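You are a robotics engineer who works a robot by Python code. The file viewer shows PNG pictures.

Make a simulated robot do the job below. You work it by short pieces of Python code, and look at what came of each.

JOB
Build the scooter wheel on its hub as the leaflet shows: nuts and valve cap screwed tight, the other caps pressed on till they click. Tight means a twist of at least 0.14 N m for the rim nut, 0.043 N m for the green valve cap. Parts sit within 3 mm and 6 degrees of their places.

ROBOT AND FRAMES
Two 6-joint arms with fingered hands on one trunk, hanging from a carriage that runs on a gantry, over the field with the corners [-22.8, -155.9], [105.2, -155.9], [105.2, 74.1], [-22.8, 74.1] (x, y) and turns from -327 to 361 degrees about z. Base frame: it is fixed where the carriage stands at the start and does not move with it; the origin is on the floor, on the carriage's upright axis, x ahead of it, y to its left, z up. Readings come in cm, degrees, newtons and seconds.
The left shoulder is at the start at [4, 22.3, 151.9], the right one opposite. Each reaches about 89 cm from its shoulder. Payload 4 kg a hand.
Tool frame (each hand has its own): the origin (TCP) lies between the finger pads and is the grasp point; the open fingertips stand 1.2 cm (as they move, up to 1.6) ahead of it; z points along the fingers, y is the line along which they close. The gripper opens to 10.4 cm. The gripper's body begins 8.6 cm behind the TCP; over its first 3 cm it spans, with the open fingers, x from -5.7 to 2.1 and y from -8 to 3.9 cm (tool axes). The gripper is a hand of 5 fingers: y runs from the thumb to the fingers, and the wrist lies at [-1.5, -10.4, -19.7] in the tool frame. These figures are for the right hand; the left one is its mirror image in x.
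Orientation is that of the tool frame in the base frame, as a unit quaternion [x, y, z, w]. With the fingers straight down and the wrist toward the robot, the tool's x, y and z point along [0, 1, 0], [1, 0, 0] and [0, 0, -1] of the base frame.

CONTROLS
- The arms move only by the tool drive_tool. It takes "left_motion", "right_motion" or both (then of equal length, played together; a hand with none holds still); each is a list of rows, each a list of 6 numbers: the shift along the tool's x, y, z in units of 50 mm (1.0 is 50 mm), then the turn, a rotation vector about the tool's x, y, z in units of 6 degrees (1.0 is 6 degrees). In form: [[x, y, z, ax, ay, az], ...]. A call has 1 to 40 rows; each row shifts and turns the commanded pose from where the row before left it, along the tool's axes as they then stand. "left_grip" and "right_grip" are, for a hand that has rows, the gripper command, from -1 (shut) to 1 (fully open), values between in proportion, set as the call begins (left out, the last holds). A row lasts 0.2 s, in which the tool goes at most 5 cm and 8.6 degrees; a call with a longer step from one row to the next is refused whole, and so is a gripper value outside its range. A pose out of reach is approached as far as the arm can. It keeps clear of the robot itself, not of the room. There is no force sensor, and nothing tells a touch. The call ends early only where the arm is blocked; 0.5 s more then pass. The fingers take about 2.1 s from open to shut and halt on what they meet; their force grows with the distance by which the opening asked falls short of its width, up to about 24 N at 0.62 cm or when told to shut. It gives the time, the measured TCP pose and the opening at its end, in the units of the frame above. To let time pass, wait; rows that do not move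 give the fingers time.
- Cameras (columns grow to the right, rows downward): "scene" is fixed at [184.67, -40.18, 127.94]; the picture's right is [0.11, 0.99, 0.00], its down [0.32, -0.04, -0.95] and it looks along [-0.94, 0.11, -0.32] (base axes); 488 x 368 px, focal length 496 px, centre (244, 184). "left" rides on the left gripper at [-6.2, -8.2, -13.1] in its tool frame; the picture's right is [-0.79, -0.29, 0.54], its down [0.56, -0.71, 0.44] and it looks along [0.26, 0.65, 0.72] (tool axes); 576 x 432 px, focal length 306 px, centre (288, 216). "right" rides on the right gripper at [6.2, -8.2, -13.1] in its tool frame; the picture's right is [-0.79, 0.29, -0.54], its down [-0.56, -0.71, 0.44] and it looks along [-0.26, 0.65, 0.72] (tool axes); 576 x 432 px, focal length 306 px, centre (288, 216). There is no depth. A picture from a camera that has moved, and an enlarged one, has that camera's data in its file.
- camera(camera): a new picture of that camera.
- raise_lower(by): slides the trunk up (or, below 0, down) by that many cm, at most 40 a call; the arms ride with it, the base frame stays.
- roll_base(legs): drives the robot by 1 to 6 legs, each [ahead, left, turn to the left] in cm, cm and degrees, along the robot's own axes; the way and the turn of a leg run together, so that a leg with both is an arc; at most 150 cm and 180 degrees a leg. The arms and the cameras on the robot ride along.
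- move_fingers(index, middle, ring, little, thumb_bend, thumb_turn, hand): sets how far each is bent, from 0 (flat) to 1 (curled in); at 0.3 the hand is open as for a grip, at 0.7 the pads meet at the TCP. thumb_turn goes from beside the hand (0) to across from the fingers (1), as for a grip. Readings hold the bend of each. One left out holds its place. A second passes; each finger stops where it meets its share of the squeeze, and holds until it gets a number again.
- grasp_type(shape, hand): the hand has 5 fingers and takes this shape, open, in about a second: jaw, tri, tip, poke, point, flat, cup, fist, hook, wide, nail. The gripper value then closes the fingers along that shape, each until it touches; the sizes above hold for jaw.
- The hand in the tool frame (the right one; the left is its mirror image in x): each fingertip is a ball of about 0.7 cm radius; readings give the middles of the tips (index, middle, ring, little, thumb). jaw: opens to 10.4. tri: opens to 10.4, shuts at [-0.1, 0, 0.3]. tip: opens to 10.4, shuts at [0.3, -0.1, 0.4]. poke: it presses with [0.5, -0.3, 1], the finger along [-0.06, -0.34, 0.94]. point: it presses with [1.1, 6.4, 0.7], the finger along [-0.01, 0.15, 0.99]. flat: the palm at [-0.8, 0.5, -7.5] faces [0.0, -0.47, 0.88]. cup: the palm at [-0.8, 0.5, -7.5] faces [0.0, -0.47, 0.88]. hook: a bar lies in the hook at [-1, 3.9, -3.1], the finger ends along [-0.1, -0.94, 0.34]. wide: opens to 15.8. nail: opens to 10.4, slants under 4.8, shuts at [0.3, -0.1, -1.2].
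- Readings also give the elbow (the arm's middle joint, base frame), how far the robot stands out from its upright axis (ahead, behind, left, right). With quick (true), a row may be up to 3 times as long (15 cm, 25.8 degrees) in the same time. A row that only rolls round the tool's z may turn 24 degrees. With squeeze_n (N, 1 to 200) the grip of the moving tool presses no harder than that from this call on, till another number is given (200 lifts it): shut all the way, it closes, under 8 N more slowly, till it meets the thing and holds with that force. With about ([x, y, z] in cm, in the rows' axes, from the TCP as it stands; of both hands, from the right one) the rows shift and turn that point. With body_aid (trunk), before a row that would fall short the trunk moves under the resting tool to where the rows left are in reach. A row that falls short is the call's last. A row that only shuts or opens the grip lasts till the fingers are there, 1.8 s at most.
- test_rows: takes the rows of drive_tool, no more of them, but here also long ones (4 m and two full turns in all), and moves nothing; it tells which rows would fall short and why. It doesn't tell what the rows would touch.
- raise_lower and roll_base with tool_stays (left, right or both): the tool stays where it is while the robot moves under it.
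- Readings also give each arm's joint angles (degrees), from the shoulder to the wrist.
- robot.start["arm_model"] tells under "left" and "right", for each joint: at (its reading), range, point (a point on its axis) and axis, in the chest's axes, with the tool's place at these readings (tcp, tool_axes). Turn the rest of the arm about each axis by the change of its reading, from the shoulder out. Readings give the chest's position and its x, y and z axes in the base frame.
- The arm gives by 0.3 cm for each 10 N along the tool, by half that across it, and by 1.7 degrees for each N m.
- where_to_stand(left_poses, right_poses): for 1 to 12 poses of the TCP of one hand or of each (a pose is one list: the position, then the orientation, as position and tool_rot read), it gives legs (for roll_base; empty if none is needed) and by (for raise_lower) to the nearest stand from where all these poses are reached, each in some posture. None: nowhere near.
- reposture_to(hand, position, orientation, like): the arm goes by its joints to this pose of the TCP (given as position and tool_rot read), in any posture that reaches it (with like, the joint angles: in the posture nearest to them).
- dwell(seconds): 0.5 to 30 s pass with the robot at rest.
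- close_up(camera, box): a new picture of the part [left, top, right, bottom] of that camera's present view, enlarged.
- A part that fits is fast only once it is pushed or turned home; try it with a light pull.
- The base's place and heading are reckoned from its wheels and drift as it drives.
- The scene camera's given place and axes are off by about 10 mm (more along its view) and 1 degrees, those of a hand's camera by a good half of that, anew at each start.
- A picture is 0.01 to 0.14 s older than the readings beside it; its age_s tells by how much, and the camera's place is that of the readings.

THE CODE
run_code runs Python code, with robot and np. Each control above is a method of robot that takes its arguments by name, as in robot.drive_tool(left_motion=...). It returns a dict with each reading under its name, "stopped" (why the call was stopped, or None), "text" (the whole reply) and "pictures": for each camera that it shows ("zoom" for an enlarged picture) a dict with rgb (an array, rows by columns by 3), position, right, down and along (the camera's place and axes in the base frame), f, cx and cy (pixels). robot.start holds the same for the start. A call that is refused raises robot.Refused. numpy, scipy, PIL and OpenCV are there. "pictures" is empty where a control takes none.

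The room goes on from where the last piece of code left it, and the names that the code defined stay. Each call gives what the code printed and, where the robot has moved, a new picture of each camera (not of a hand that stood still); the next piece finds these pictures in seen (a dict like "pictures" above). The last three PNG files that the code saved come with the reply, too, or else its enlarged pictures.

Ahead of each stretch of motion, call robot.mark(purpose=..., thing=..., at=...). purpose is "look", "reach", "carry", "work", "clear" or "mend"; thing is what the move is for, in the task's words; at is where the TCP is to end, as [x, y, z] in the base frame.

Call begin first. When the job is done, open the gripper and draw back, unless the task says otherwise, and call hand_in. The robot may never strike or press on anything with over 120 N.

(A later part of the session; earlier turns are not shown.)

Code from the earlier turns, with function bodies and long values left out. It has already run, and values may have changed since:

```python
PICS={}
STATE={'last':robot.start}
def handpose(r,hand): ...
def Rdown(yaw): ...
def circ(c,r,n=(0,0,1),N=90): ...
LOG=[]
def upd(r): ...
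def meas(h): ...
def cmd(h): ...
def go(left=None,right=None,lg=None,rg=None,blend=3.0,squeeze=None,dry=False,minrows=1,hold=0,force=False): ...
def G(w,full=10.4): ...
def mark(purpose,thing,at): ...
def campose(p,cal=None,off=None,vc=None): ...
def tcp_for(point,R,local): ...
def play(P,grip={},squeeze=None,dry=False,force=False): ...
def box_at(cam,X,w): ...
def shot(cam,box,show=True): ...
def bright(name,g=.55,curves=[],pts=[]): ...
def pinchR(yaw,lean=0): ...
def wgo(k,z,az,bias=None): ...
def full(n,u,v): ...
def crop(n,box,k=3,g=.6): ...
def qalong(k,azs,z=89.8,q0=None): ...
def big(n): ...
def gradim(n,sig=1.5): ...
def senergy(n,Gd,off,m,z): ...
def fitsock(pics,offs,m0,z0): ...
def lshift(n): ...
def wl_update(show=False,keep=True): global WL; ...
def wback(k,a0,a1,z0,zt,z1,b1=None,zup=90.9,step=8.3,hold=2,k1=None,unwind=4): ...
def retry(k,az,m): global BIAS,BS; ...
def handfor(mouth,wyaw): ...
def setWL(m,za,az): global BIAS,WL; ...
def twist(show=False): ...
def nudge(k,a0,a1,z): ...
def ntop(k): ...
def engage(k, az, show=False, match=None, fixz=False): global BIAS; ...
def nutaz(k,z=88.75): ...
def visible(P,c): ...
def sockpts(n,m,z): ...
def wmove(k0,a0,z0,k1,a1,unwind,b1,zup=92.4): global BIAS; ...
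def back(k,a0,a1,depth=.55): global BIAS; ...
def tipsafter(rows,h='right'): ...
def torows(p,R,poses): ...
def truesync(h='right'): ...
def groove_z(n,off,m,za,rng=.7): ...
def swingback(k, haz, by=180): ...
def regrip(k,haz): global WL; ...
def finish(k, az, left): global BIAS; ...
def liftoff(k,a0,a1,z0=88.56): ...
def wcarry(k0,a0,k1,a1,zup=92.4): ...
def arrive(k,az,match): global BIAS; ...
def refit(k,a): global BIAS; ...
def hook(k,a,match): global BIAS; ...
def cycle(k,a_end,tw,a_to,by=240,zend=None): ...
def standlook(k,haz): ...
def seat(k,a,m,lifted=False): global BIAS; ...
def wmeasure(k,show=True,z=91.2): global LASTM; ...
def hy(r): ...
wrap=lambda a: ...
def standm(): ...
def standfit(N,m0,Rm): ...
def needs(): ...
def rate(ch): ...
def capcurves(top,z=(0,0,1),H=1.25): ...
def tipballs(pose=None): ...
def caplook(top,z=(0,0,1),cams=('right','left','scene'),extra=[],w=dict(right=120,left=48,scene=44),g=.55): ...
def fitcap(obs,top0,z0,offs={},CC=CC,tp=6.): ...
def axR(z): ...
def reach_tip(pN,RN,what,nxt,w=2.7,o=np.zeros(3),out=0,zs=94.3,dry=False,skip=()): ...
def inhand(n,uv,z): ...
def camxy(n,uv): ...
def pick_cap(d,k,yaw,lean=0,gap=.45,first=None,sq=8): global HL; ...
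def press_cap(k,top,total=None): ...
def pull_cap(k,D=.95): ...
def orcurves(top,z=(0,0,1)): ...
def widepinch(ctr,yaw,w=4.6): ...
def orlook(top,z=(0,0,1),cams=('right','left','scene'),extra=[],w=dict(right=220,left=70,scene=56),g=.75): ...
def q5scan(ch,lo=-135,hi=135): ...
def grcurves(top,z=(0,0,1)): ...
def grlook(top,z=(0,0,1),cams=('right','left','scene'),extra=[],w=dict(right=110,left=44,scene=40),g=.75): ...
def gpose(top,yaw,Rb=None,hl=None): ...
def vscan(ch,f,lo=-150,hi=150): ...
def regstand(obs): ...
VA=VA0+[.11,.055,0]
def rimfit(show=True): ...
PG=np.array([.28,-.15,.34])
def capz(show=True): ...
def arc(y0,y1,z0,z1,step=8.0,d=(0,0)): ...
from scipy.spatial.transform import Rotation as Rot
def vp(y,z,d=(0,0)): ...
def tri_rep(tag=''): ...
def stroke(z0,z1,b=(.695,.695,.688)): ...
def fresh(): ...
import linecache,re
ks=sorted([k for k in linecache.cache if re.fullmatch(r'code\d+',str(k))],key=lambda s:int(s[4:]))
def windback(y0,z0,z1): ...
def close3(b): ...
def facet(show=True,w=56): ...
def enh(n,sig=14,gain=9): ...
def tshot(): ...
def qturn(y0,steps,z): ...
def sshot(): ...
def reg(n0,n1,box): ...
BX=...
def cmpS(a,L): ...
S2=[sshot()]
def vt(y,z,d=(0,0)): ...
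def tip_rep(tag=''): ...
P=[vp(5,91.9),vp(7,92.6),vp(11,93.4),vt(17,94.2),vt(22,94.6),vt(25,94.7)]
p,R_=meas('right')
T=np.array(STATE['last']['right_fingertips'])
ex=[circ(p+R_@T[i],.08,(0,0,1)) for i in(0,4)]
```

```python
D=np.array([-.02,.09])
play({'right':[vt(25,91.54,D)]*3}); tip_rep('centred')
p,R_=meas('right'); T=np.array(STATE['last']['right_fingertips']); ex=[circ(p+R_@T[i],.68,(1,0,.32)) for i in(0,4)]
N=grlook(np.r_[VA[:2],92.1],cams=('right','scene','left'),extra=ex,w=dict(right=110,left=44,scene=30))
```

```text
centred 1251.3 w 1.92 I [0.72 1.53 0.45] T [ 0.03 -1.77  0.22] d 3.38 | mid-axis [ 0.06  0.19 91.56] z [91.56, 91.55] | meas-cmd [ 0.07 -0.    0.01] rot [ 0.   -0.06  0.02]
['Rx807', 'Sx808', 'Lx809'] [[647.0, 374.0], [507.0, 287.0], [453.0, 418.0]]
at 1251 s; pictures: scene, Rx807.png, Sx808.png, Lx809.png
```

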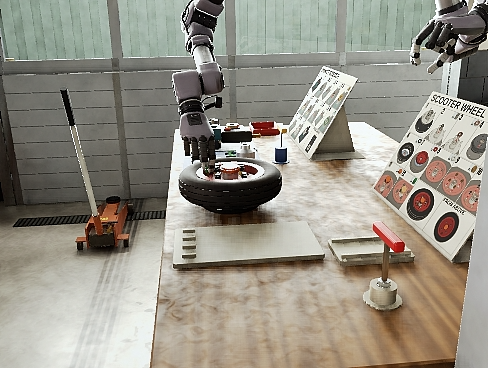

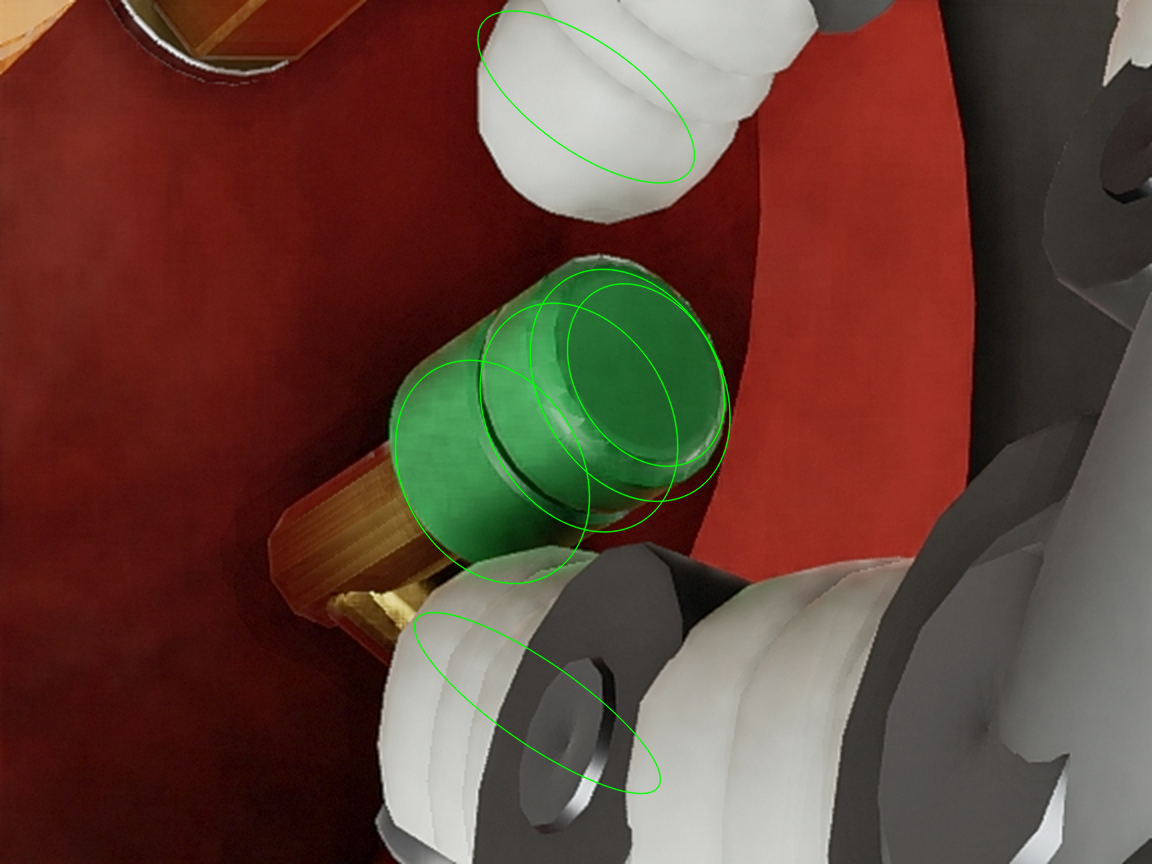

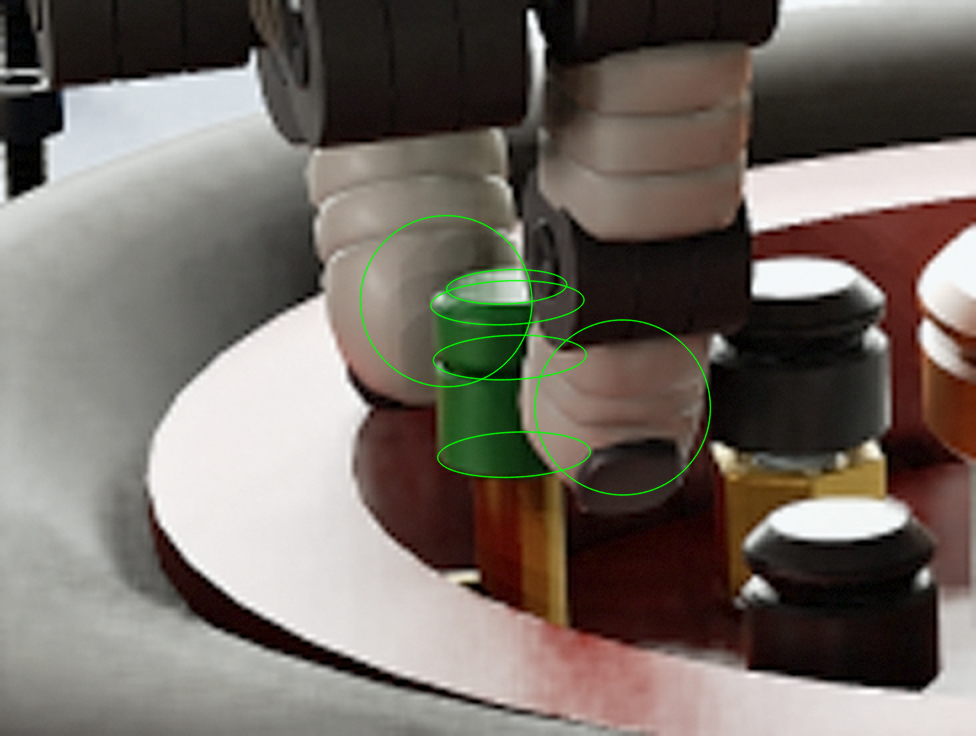

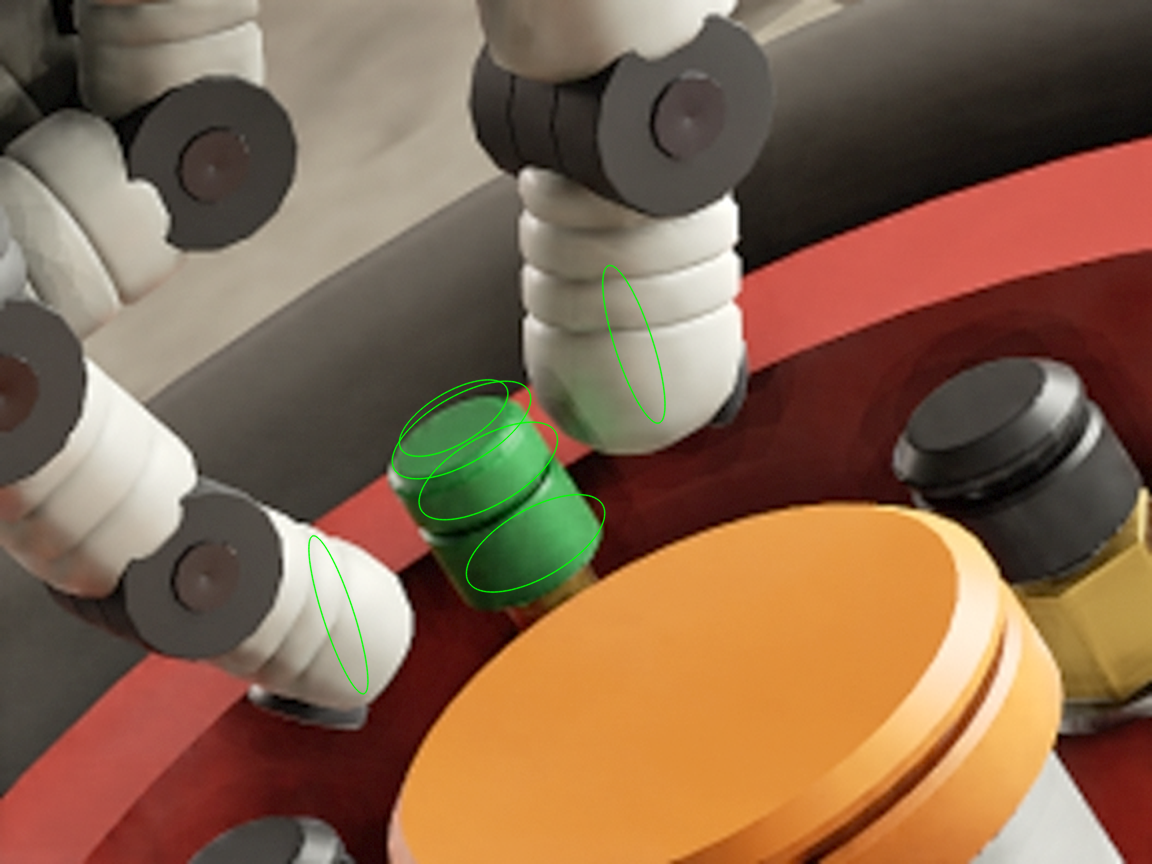

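```python
D=np.array([-.02,.11])
play({'right':[vt(25,91.54,D)]*5},{'right':-1},squeeze=5); tip_rep('5 N')
N=grlook(np.r_[VA[:2],92.1],cams=('right','scene','left'),w=dict(right=96,left=40,scene=30))
```

```text
5 N 1253.2 w 0.83 I [0.63 0.89 0.46] T [ 0.05 -1.24  0.38] d 2.21 | mid-axis [ 0.05  0.32 91.37] z [91.41, 91.33] | meas-cmd [ 0.1   0.16 -0.09] rot [ 0.18 -0.2   0.02]
['Rx810', 'Sx811', 'Lx812'] [[656.0, 365.0], [507.0, 287.0], [469.0, 429.0]]
at 1253 s; pictures: scene, right, Rx810.png, Sx811.png, Lx812.png
```

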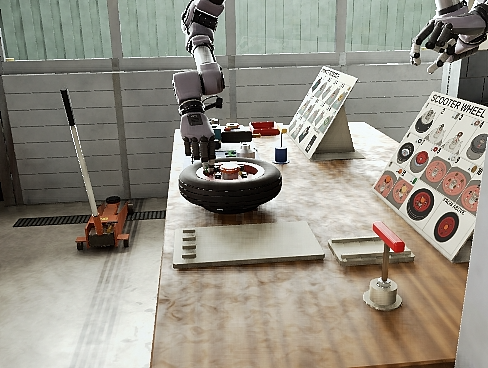

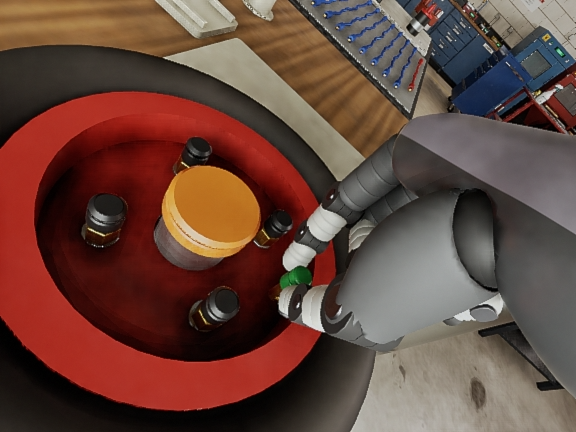

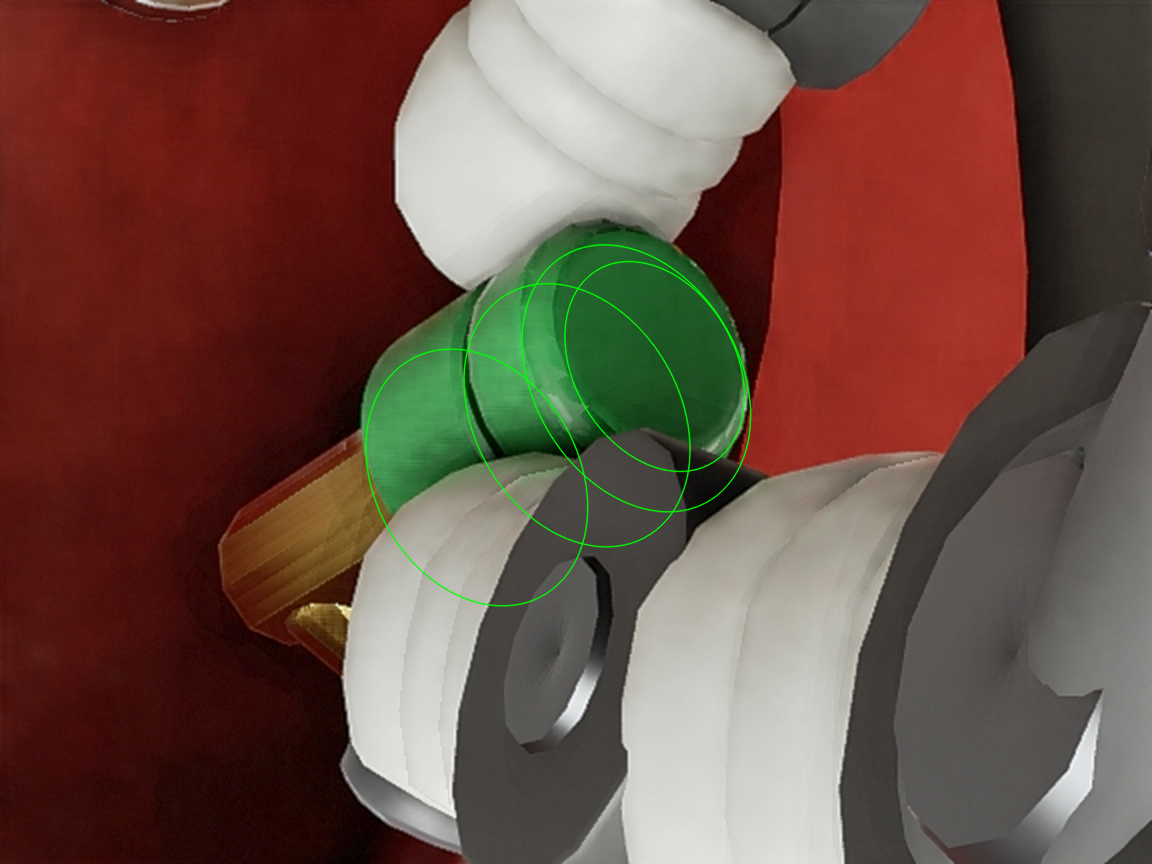

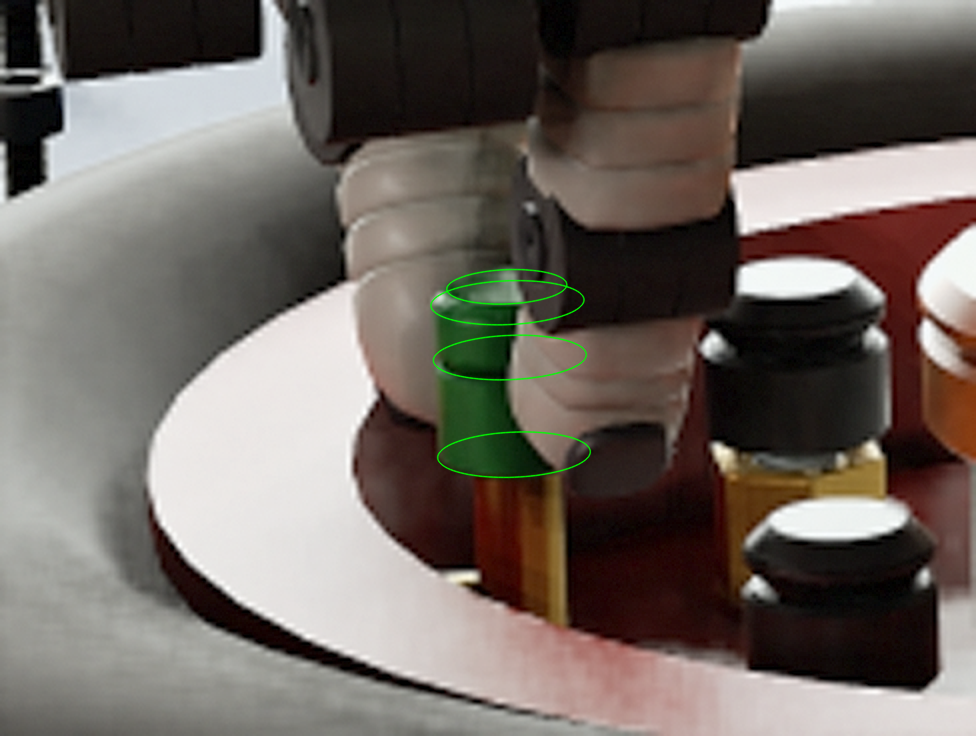

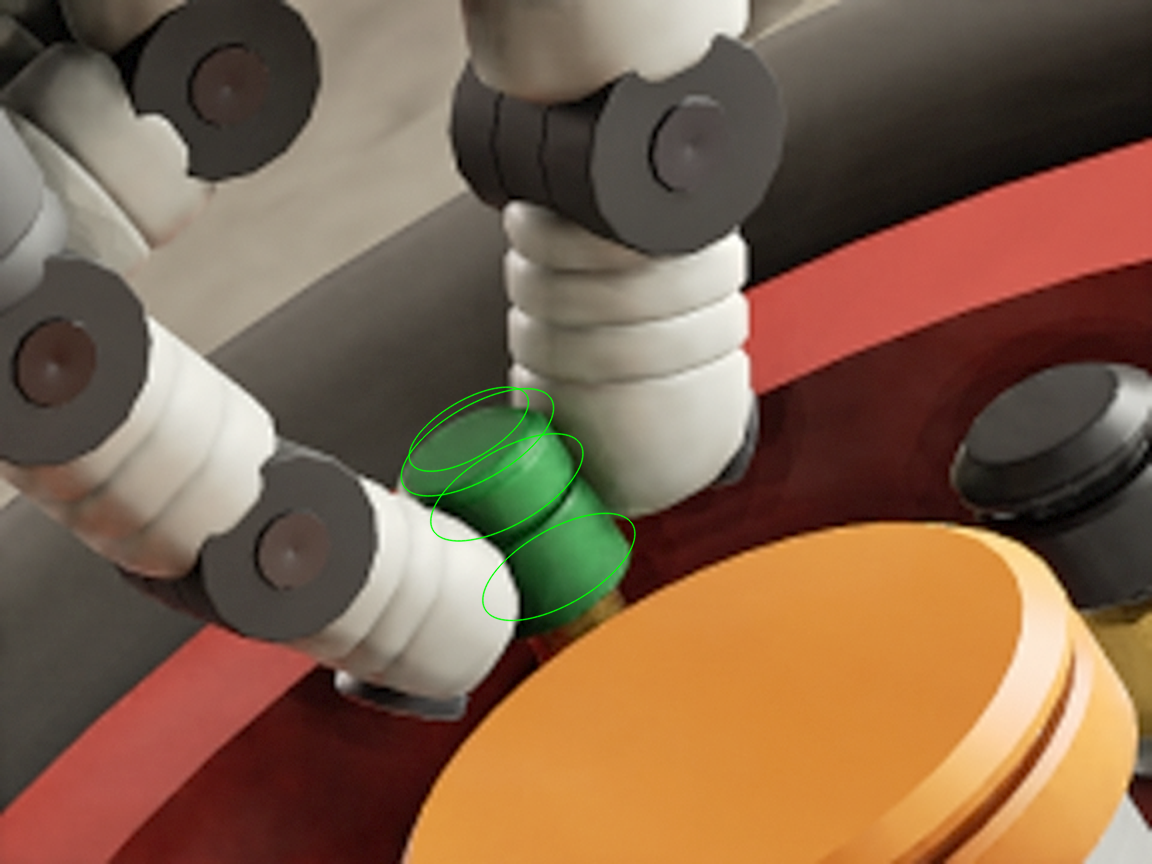

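```python
D=np.array([0.01,.02])
mark('work','green valve cap',vt(-35,91.5,D)[0])
play({'right':[vt(25,91.54,D)]*3}); tip_rep('shifted'); a=shot('scene',box_at('scene',np.r_[VA[:2],91.4],30),False); bright(a,.6,grcurves(np.r_[VA[:2],92.1]))
play({'right':[vt(25,91.54,D)]*3},{'right':-1},squeeze=12); tip_rep('12 N')
N=grlook(np.r_[VA[:2],92.1],cams=('right','scene'),w=dict(right=96,left=40,scene=30),g=.6)
```

```text
shifted 1253.9 w 0.82 I [0.63 0.89 0.46] T [ 0.05 -1.24  0.38] d 2.21 | mid-axis [ 0.05  0.29 91.34] z [91.38, 91.3] | meas-cmd [ 0.07  0.21 -0.12] rot [ 0.27 -0.28  0.02]
STOPPED: stopped in row 3 (right hand): the arm was blocked; the commanded pose is now the measured one
stopped in row 3 (right hand): the arm was blocked; the commanded pose is now the measured one []
Traceback (most recent call last):
  File "code469", line 4, in <module>
    play({'right':[vt(25,91.54,D)]*3},{'right':-1},squeeze=12); tip_rep('12 N')
    ~~~~^^^^^^^^^^^^^^^^^^^^^^^^^^^^^^^^^^^^^^^^^^^^^^^^^^^^^^
  File "code27", line 23, in play
    raise RuntimeError('stopped')
RuntimeError: stopped
at 1255 s; pictures: scene, right, Sx813.png
```

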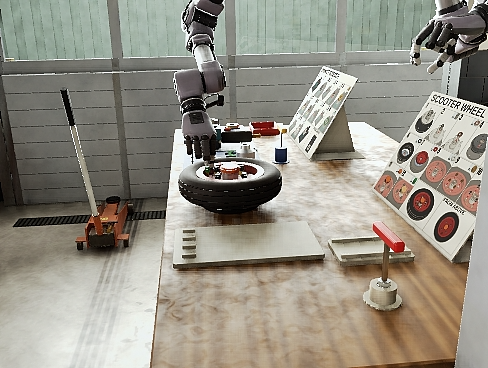

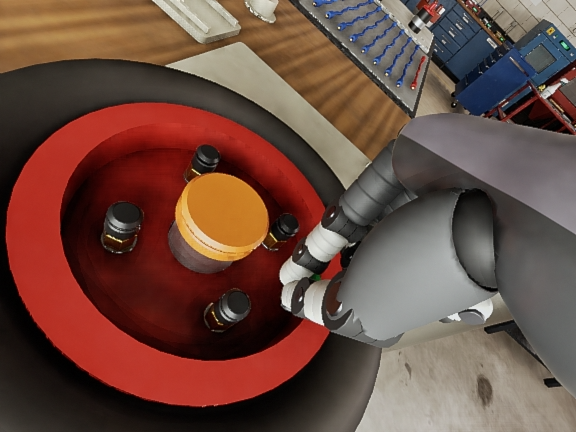

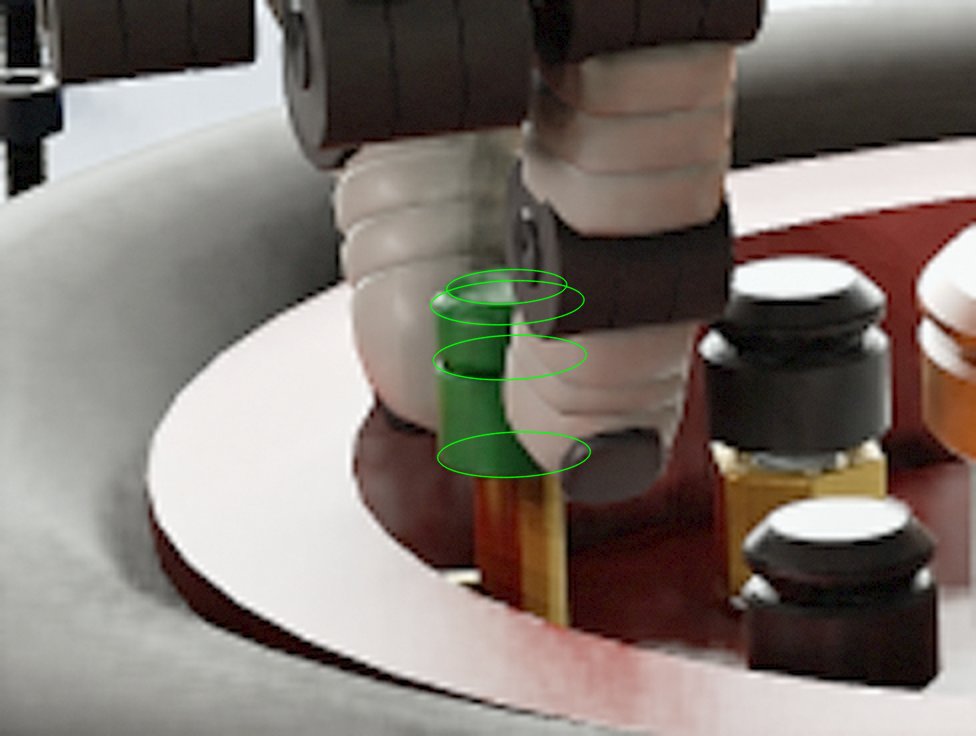

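```python
print(STATE['last']['text'][:1500]); tip_rep('now')
pw=vt(25,91.54,D)[0]; print('from aim',(meas('right')[0]-pw).round(2))
t=capz(False)
N=grlook(np.r_[VA[:2],92.1],cams=('right','scene','left'),w=dict(right=96,left=50,scene=40),g=.6)
```

```text
clock: 1255.3
left_position: [75.94, 12.23, 116.84]
left_tool_rot: [0.97, 0.026, 0.006, 0.242]
left_grip_width: 2.86
left_shape: tri
left_bend: [0.59, 0.59, 0.95, 0.96, 0.59, 1.0]
left_fingertips: [[-0.75, 2.15, 0.39], [1.0, 2.14, 0.38], [2.57, -0.68, -5.54], [4.24, -1.07, -6.24], [0.01, -2.24, 0.26]]
left_joint angles: [-5.5, 20.6, 0.0, 130.7, 82.3, -87.0, -52.0]
left_elbow: [46.62, 35.83, 119.61]
right_position: [65.39, -36.56, 92.18]
right_tool_rot: [0.643, 0.765, 0.036, 0.006]
right_grip_width: 0.0
right_shape: tip
right_bend: [0.71, 0.93, 0.95, 0.96, 0.68, 1.0]
right_fingertips: [[0.5, -0.08, 0.34], [-0.99, -0.34, -4.8], [-2.6, -0.78, -5.65], [-4.11, -0.89, -6.23], [-0.09, -1.04, 0.16]]
right_joint angles: [-39.0, 28.9, 0.0, 107.7, 32.4, -26.6, -8.6]
right_elbow: [27.01, -36.37, 126.72]
right joints allow a turn about the tool's z of: [170.0, -140.0]
trunk travel left (down, up): [-69.3, 10.7]
robot x, y, heading: [41.04, 1.68, -2.7]
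stands out: [40.6, 19.9, 41.1, 45.9]
chest position: [40.88, 1.77, 151.96]
chest axes: [[0.9991, -0.0435, -0.0005], [0.0435, 0.9991, 0.0005], [0.0005, -0.0005, 1.0]]
stopped in row 3 (right hand): the arm was blocked; the commanded pose is now the measured one
now 1255.3 w 0.0 I [ 0.5  -0.08  0.34] T [-0.09 -1.04  0.16] d 1.14 | mid-axis [-0.84  0.6  91.91] z [91.86, 91.96] | meas-cmd [0. 0. 0.] rot [0. 0. 0.]
from aim [-0.45  0.72  0.3 ]
Sx814 edge row 457.5 cap bottom 90.783 top 92.163
['Rx815', 'Sx816', 'Lx817'] [[661.0, 360.0], [502.0, 318.0], [485.0, 417.0]]
at 1255 s; pictures: Rx815.png, Sx816.png, Lx817.png
```

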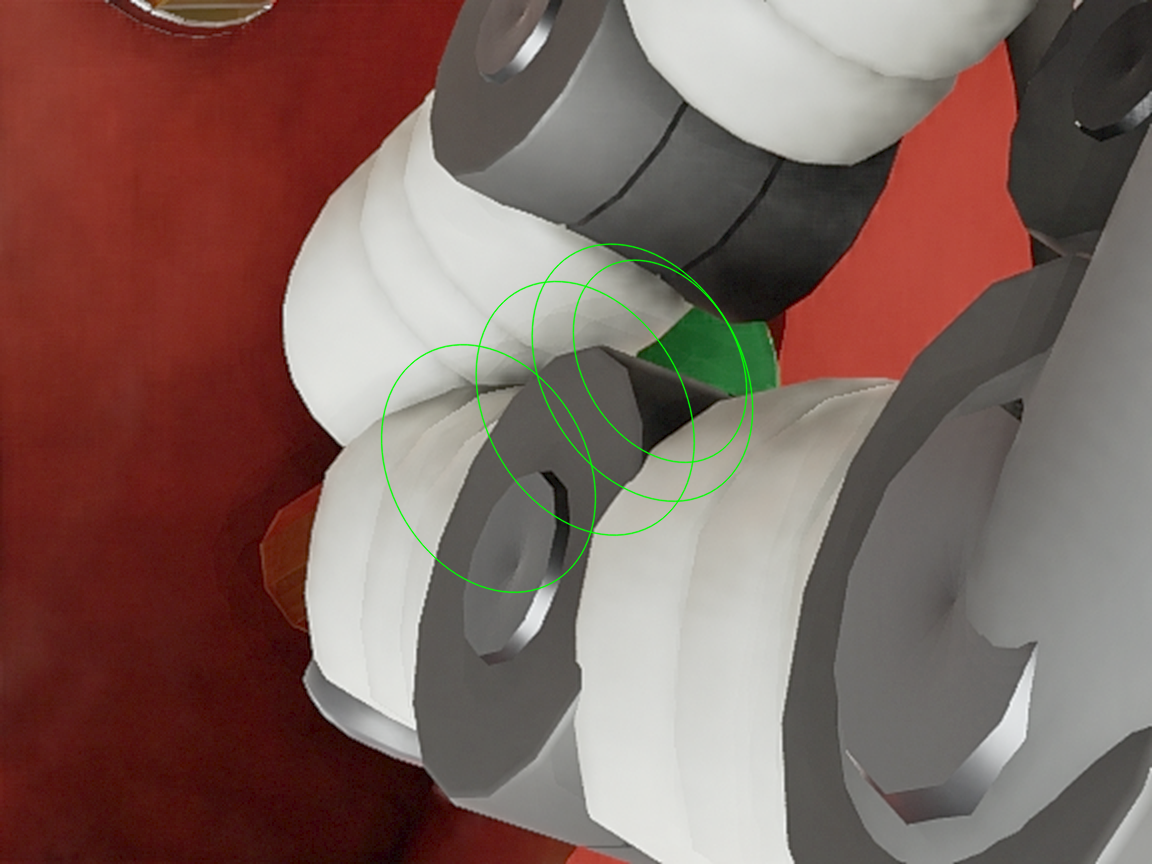

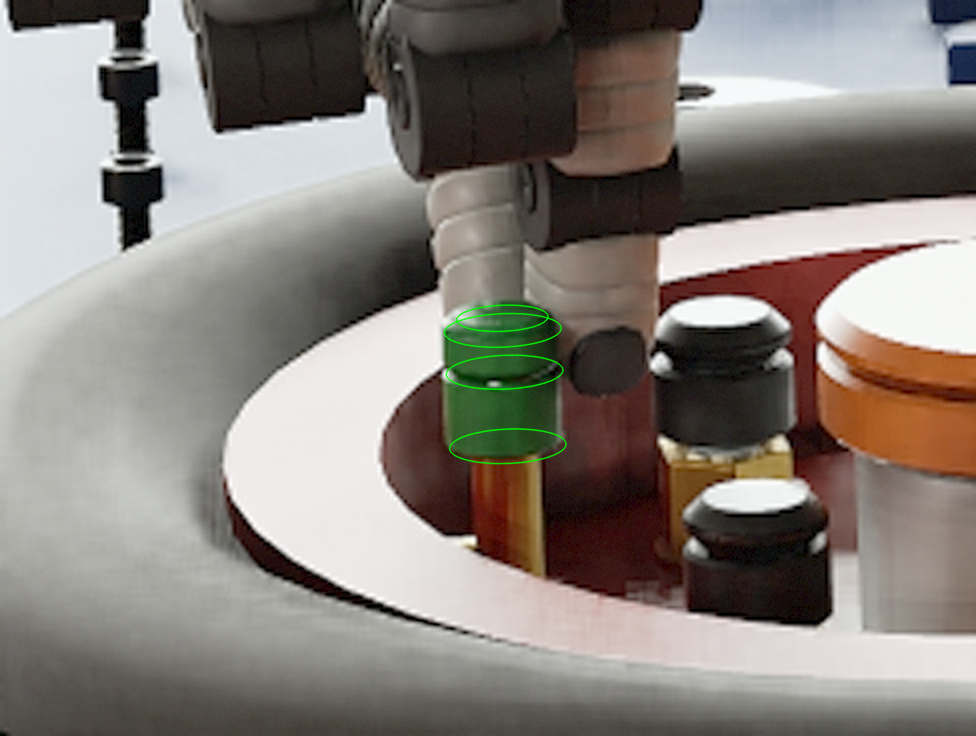

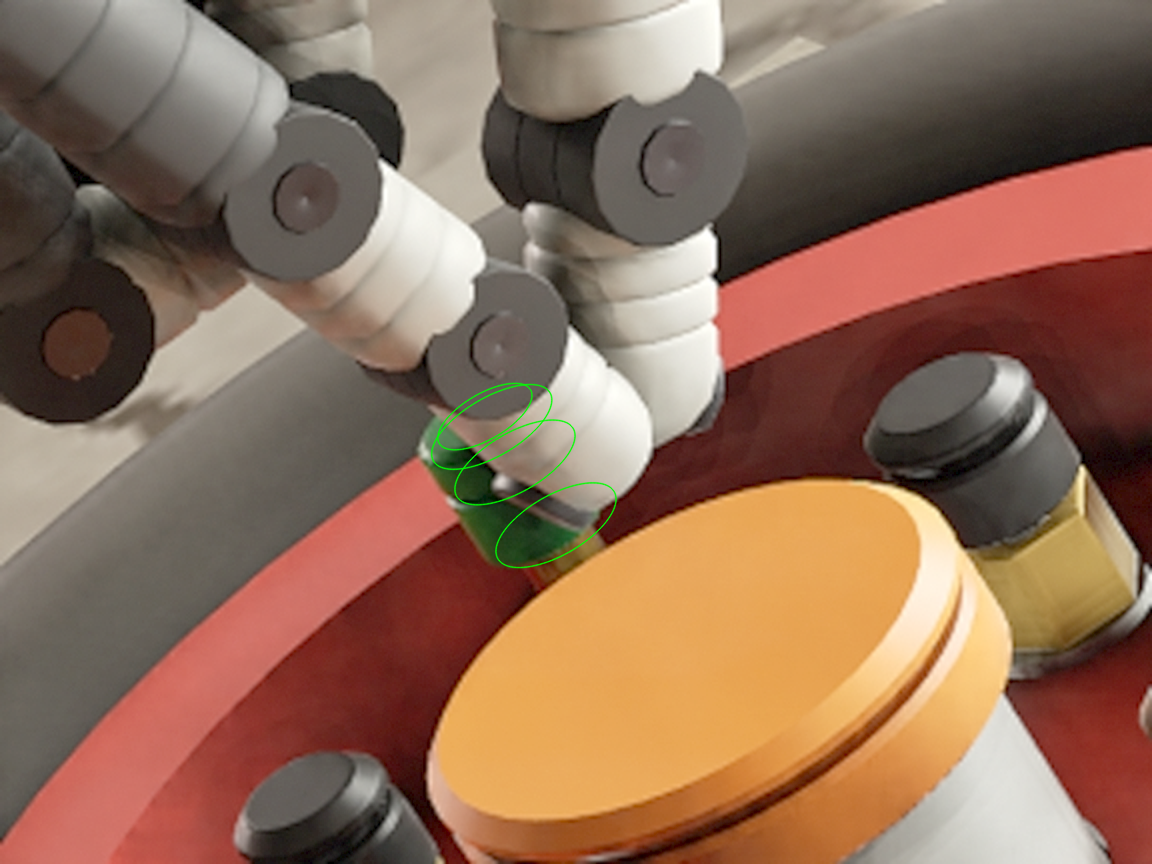

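```python
truesync('right')
pc,Rc=cmd('right')
Rk=Rdown(80); KB=np.array([.54,-.06,.34])
def kp(dx,dy,z): return tcp_for(np.r_[VA[0]+dx,VA[1]+dy,z],Rk,KB),Rk
pE,_=kp(-1.5,.3,94.0)
mark('mend','green valve cap',pE)
W=[(pc+[-.12,.12,.5],Rc),(pc+[-.2,.15,2.2],Rc),(pE,Rk)]
go(right=W,dry=True,blend=1.0)
go(right=W,blend=1.0)
upd(robot.grasp_type(shape='poke',hand='right'))
r=STATE['last']; print(r['right_fingertips'],r['right_bend'],r['right_grip_width'])
t=capz(); rimfit()
```

```text
true - tracked [ 0.08 -0.18 -0.02] [-0.26 -0.23  0.05]
right 13 {'err': 0, 'jump': np.float64(10.6), 'margin': array([24., 53., 32., 85., 46., 86.]), 'q': array([-24.,  43., 103.,  78., -69., -86.])}
[[0.64, 0.23, 0.39], [-0.96, -0.3, -4.04], [-2.64, -0.67, -5.21], [-4.17, -0.99, -5.56], [1.39, 0.08, -3.58]] [0.71, 0.9, 0.93, 0.91, 1.0, 0.9] 0.0
Sx818 edge row 457.6 cap bottom 90.782 top 92.162
Lx819 Sx820 [{'A': [416.0, 613.0], 'B': [776.0, 395.0], 'C': [629.0, 257.0], 'D': [306.0, 459.0]}, {'A': [682.0, 394.0], 'B': [644.0, 294.0], 'C': [305.0, 310.0], 'D': [325.0, 412.0]}]
at 1260 s; pictures: scene, right, Sx818.png, Lx819.png, Sx820.png
```

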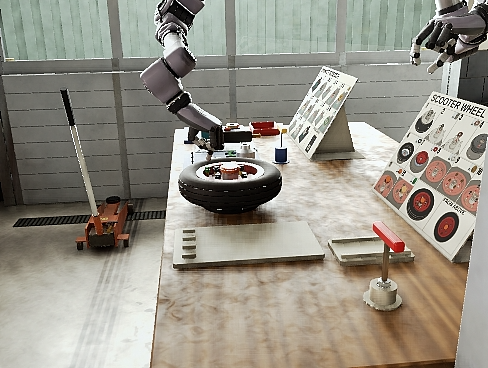

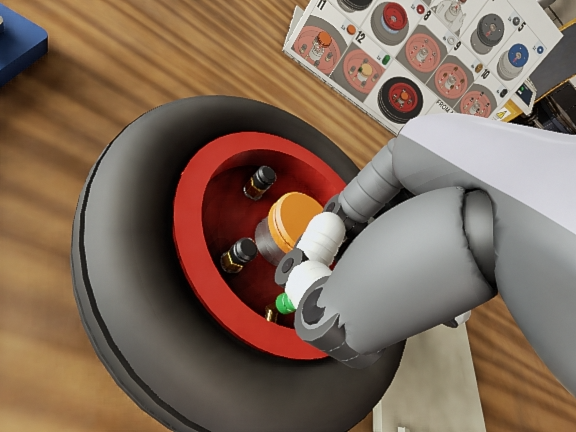

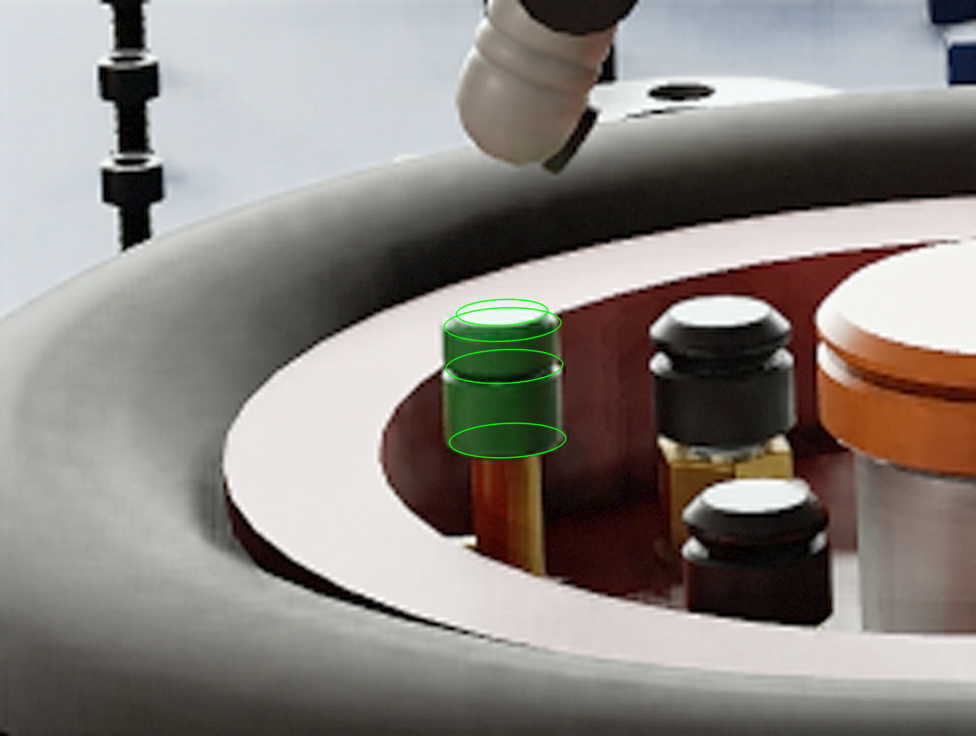

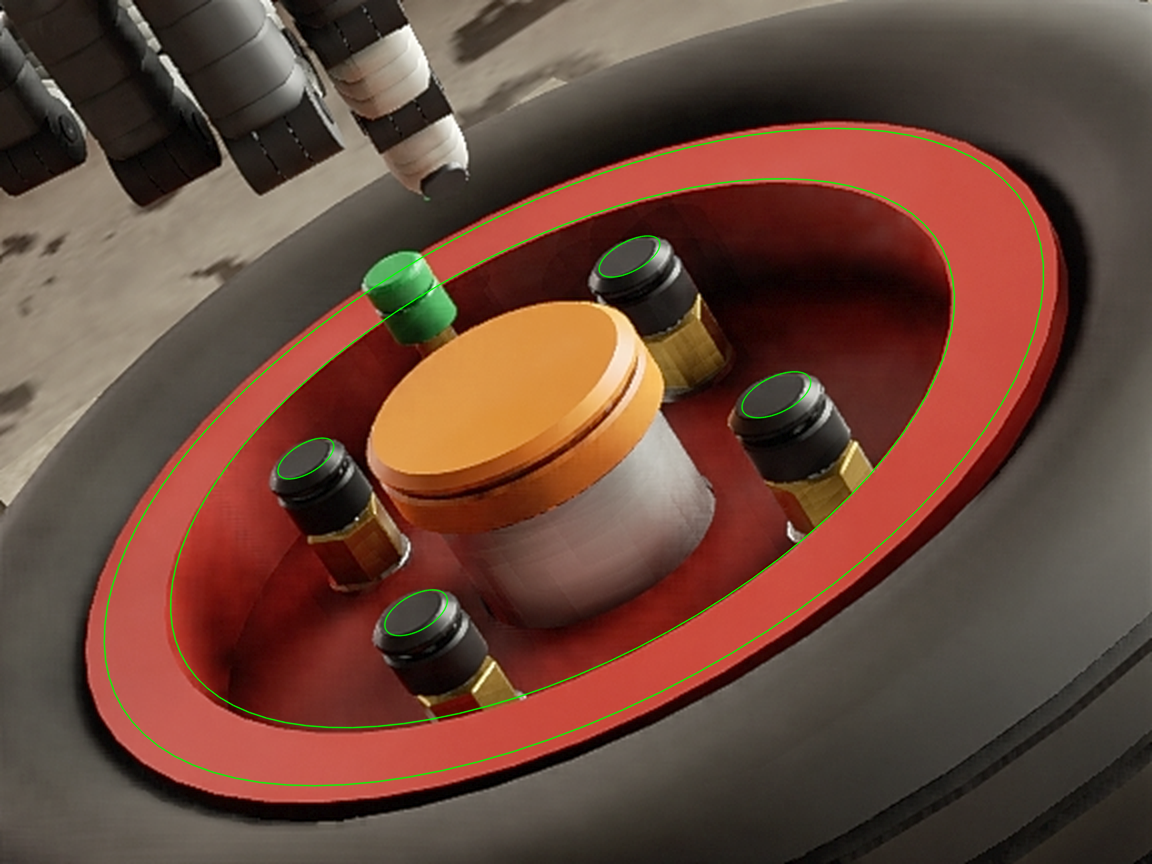

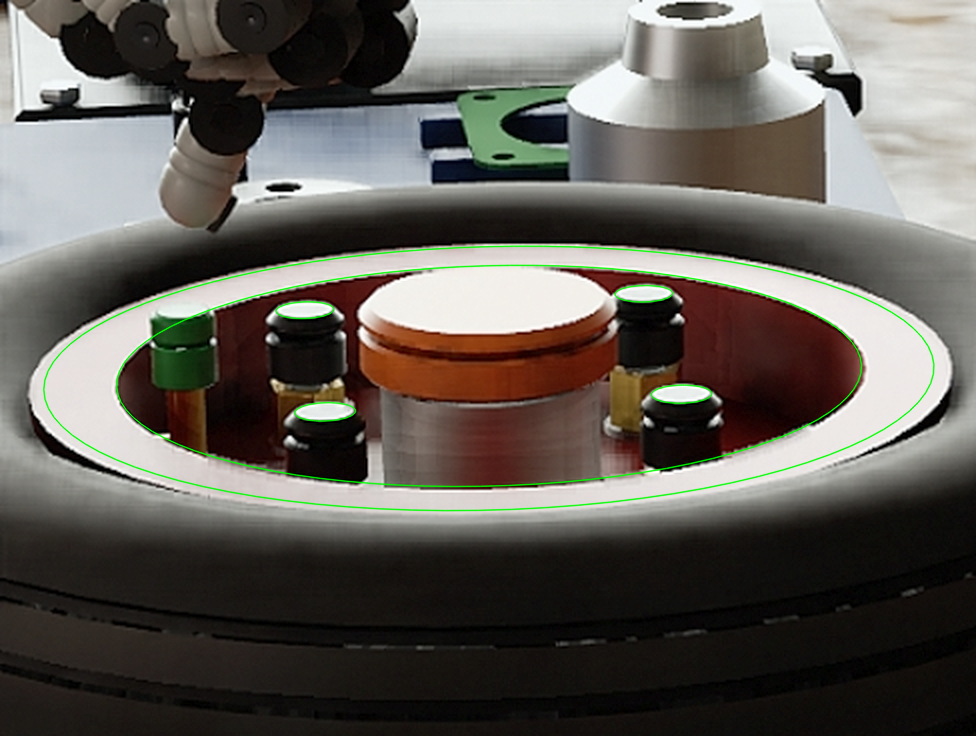

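```python
KB=np.array([.62,.2,.39])
pc,Rc=cmd('right'); b=pc+Rc@KB; print('ball by command',b.round(2),'by reading',(meas('right')[0]+meas('right')[1]@np.array(STATE['last']['right_fingertips'][0])).round(2))
VA=np.array(VA,float); VA[1]-=.03; print(VA)
N=[]
for c,w in(('scene',36),('left',48)):
    n=shot(c,box_at(c,np.r_[VA[0]-.7,VA[1],92.9],w),False); v=campose(PICS[n])[0]-b
    bright(n,.7,grcurves(np.r_[VA[:2],92.162])+[circ(b,.68,v/np.linalg.norm(v))]); N.append(n)
# quasi-static model of a fingertip stroke on a cap that does not turn
def Nof(pen): return np.interp(pen,[0,.12,.2,.33,.45,.6],[0,3,6,20,45,120])
def simflick(pts,mu=1.,Gs=.1,c=.028,lag=.12,R0=1.27):
    dt=.002; t=np.arange(0,.2*len(pts)+.6,dt); P=np.array(pts,float); C=np.c_[[np.interp(t,.2*np.arange(len(P)),P[:,i]) for i in(0,1)]].T
    x1=C[0].copy(); x2=C[0].copy(); a=np.arctan2(*C[0][::-1]); out=[]
    for k in range(len(t)):
        x1+=(C[k]-x1)*dt/(lag/2); x2+=(x1-x2)*dt/(lag/2); n=np.array([np.cos(a),np.sin(a)]); tt=np.array([np.sin(a),-np.cos(a)])
        pens=np.linspace(0,.6,121); g=pens+Nof(pens)*c; tot=R0-x2@n
        if tot<=0: a=np.arctan2(x2[1],x2[0]); out.append((0,0,0,a)); continue
        pen=np.interp(tot,g,pens); Nn=Nof(pen); f=x2@tt/c; Gv=Gs*Nn/max(pen,1e-3)+1e-3
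        fl=np.clip(f,-mu*Nn,mu*Nn); ds=np.clip(fl/Gv*dt,-abs(f*c),abs(f*c))+(f-fl)*c; a-=ds/(R0-pen)
        out.append((fl*(.6-pen/2)/100,Nn,np.hypot(Nn,fl)*.015,a))
    o=np.array(out); return o
for rc in(.55,.45,.35):
    s=np.radians(105); p0=rc*np.array([np.cos(s),np.sin(s)])
    for L in(1.6,2.6):
        pts=[p0,p0+[L,.0]]
        print(rc,L,[(mu,Gs,float(o[:,0].max().round(3)),float(o[:,1].max().round(0)),int(np.degrees(np.abs(np.diff(o[:,3]))[o[1:,0]>.05].sum())*2)) for mu in(.6,1.) for Gs in(.03,.1,.4) for o in[simflick(pts,mu,Gs)]])
```

```text
ball by command [ 64.23 -36.39  93.95] by reading [ 64.17 -36.28  93.89]
[ 65.76 -36.98  91.49]
0.55 1.6 [(0.6, 0.03, 0.043, 16.0, 0), (0.6, 0.1, 0.046, 17.0, 0), (0.6, 0.4, 0.047, 18.0, 0), (1.0, 0.03, 0.057, 16.0, 34), (1.0, 0.1, 0.076, 17.0, 71), (1.0, 0.4, 0.083, 19.0, 78)]
0.55 2.6 [(0.6, 0.03, 0.044, 17.0, 0), (0.6, 0.1, 0.046, 17.0, 0), (0.6, 0.4, 0.047, 18.0, 0), (1.0, 0.03, 0.064, 17.0, 53), (1.0, 0.1, 0.078, 18.0, 72), (1.0, 0.4, 0.083, 19.0, 76)]
0.45 1.6 [(0.6, 0.03, 0.048, 19.0, 0), (0.6, 0.1, 0.052, 20.0, 15), (0.6, 0.4, 0.053, 21.0, 24), (1.0, 0.03, 0.063, 19.0, 58), (1.0, 0.1, 0.085, 20.0, 90), (1.0, 0.4, 0.095, 22.0, 94)]
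0.45 2.6 [(0.6, 0.03, 0.049, 19.0, 0), (0.6, 0.1, 0.052, 20.0, 18), (0.6, 0.4, 0.054, 21.0, 27), (1.0, 0.03, 0.071, 19.0, 69), (1.0, 0.1, 0.087, 20.0, 90), (1.0, 0.4, 0.096, 22.0, 98)]
0.35 1.6 [(0.6, 0.03, 0.053, 22.0, 19), (0.6, 0.1, 0.059, 23.0, 47), (0.6, 0.4, 0.061, 24.0, 50), (1.0, 0.03, 0.07, 22.0, 79), (1.0, 0.1, 0.094, 23.0, 103), (1.0, 0.4, 0.107, 25.0, 113)]
0.35 2.6 [(0.6, 0.03, 0.055, 22.0, 32), (0.6, 0.1, 0.06, 23.0, 49), (0.6, 0.4, 0.061, 24.0, 50), (1.0, 0.03, 0.078, 22.0, 90), (1.0, 0.1, 0.098, 23.0, 101), (1.0, 0.4, 0.109, 26.0, 100)]
at 1260 s; pictures: Sx821.png, Lx822.png
```

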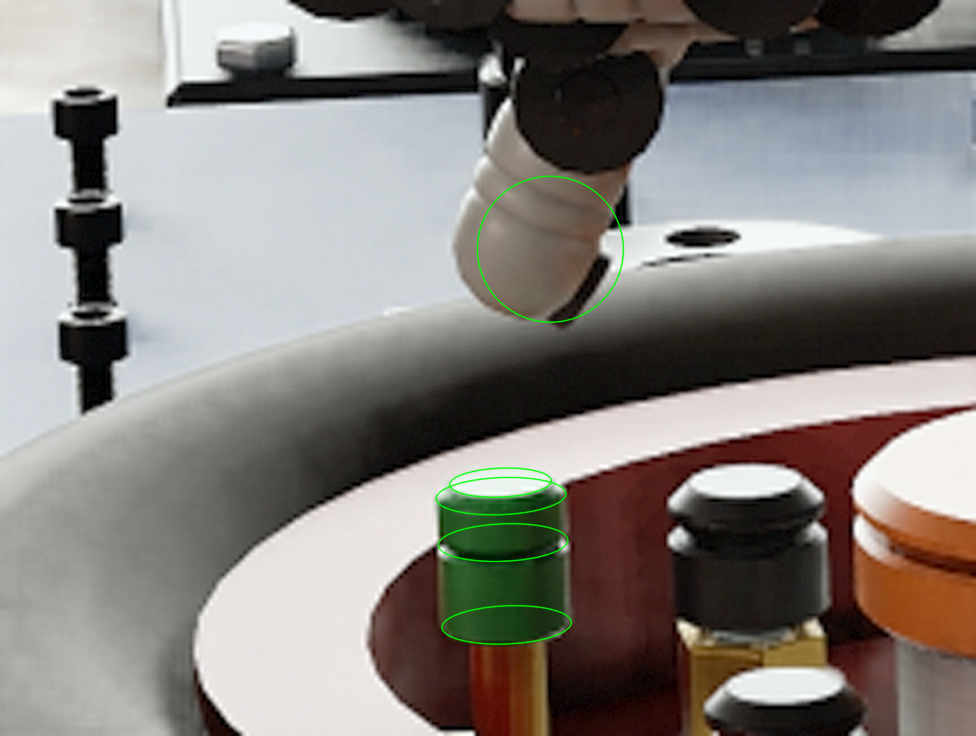

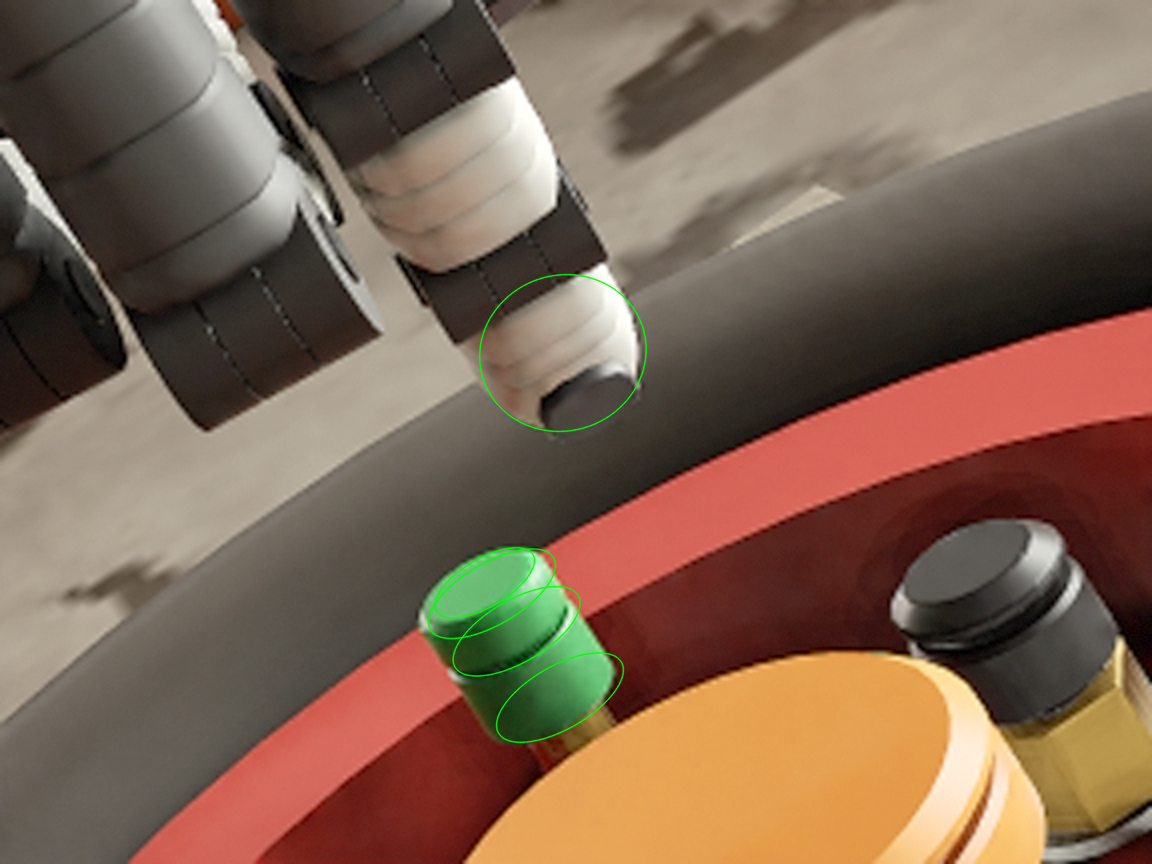

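```python
KB=np.array([.6,-.02,.37]); ZK=91.3
def kq(a,rho,z=None): return kp(rho*np.cos(np.radians(a)),rho*np.sin(np.radians(a)),ZK if z is None else z)
def klook(cams=(('scene',32),),top=92.1,g=.6):
    pc,Rc=cmd('right'); b=pc+Rc@KB; N=[]
    for c,w in cams:
        n=shot(c,box_at(c,np.r_[VA[0],VA[1]+.4,91.6],w),False); v=campose(PICS[n])[0]-b
        bright(n,g,grcurves(np.r_[VA[:2],top])+[circ(b,.66,v/np.linalg.norm(v))]); N.append(n)
    r=STATE['last']; print(N,r['clock'],'index',r['right_fingertips'][0],r['right_bend'][0],'meas-cmd',(meas('right')[0]-pc).round(2)); return N
mark('work','green valve cap',kq(105,1.55)[0])
P=[kp(-1.6,.05,93.5),kq(180,1.65,92.7),kq(180,1.65,91.9),kq(180,1.55,91.4),kq(178,1.25),kq(172,1.05)]
P+=[kq(a,1.03) for a in np.arange(155,-1,-19)]+[kq(-8,1.25),kq(0,1.65),kq(25,1.72),kq(52,1.72),kq(80,1.68),kq(100,1.6),kq(105,1.55)]
play({'right':P})
t=capz(False); klook((('scene',32),('left',44)),t)
```

```text
Sx823 edge row 460.8 cap bottom 90.75 top 92.13
['Sx824', 'Lx825'] 1264.8 index [0.57, 0.02, 0.25] 0.71 meas-cmd [ 0.07  0.   -0.07]
at 1265 s; pictures: scene, right, Sx824.png, Lx825.png
```

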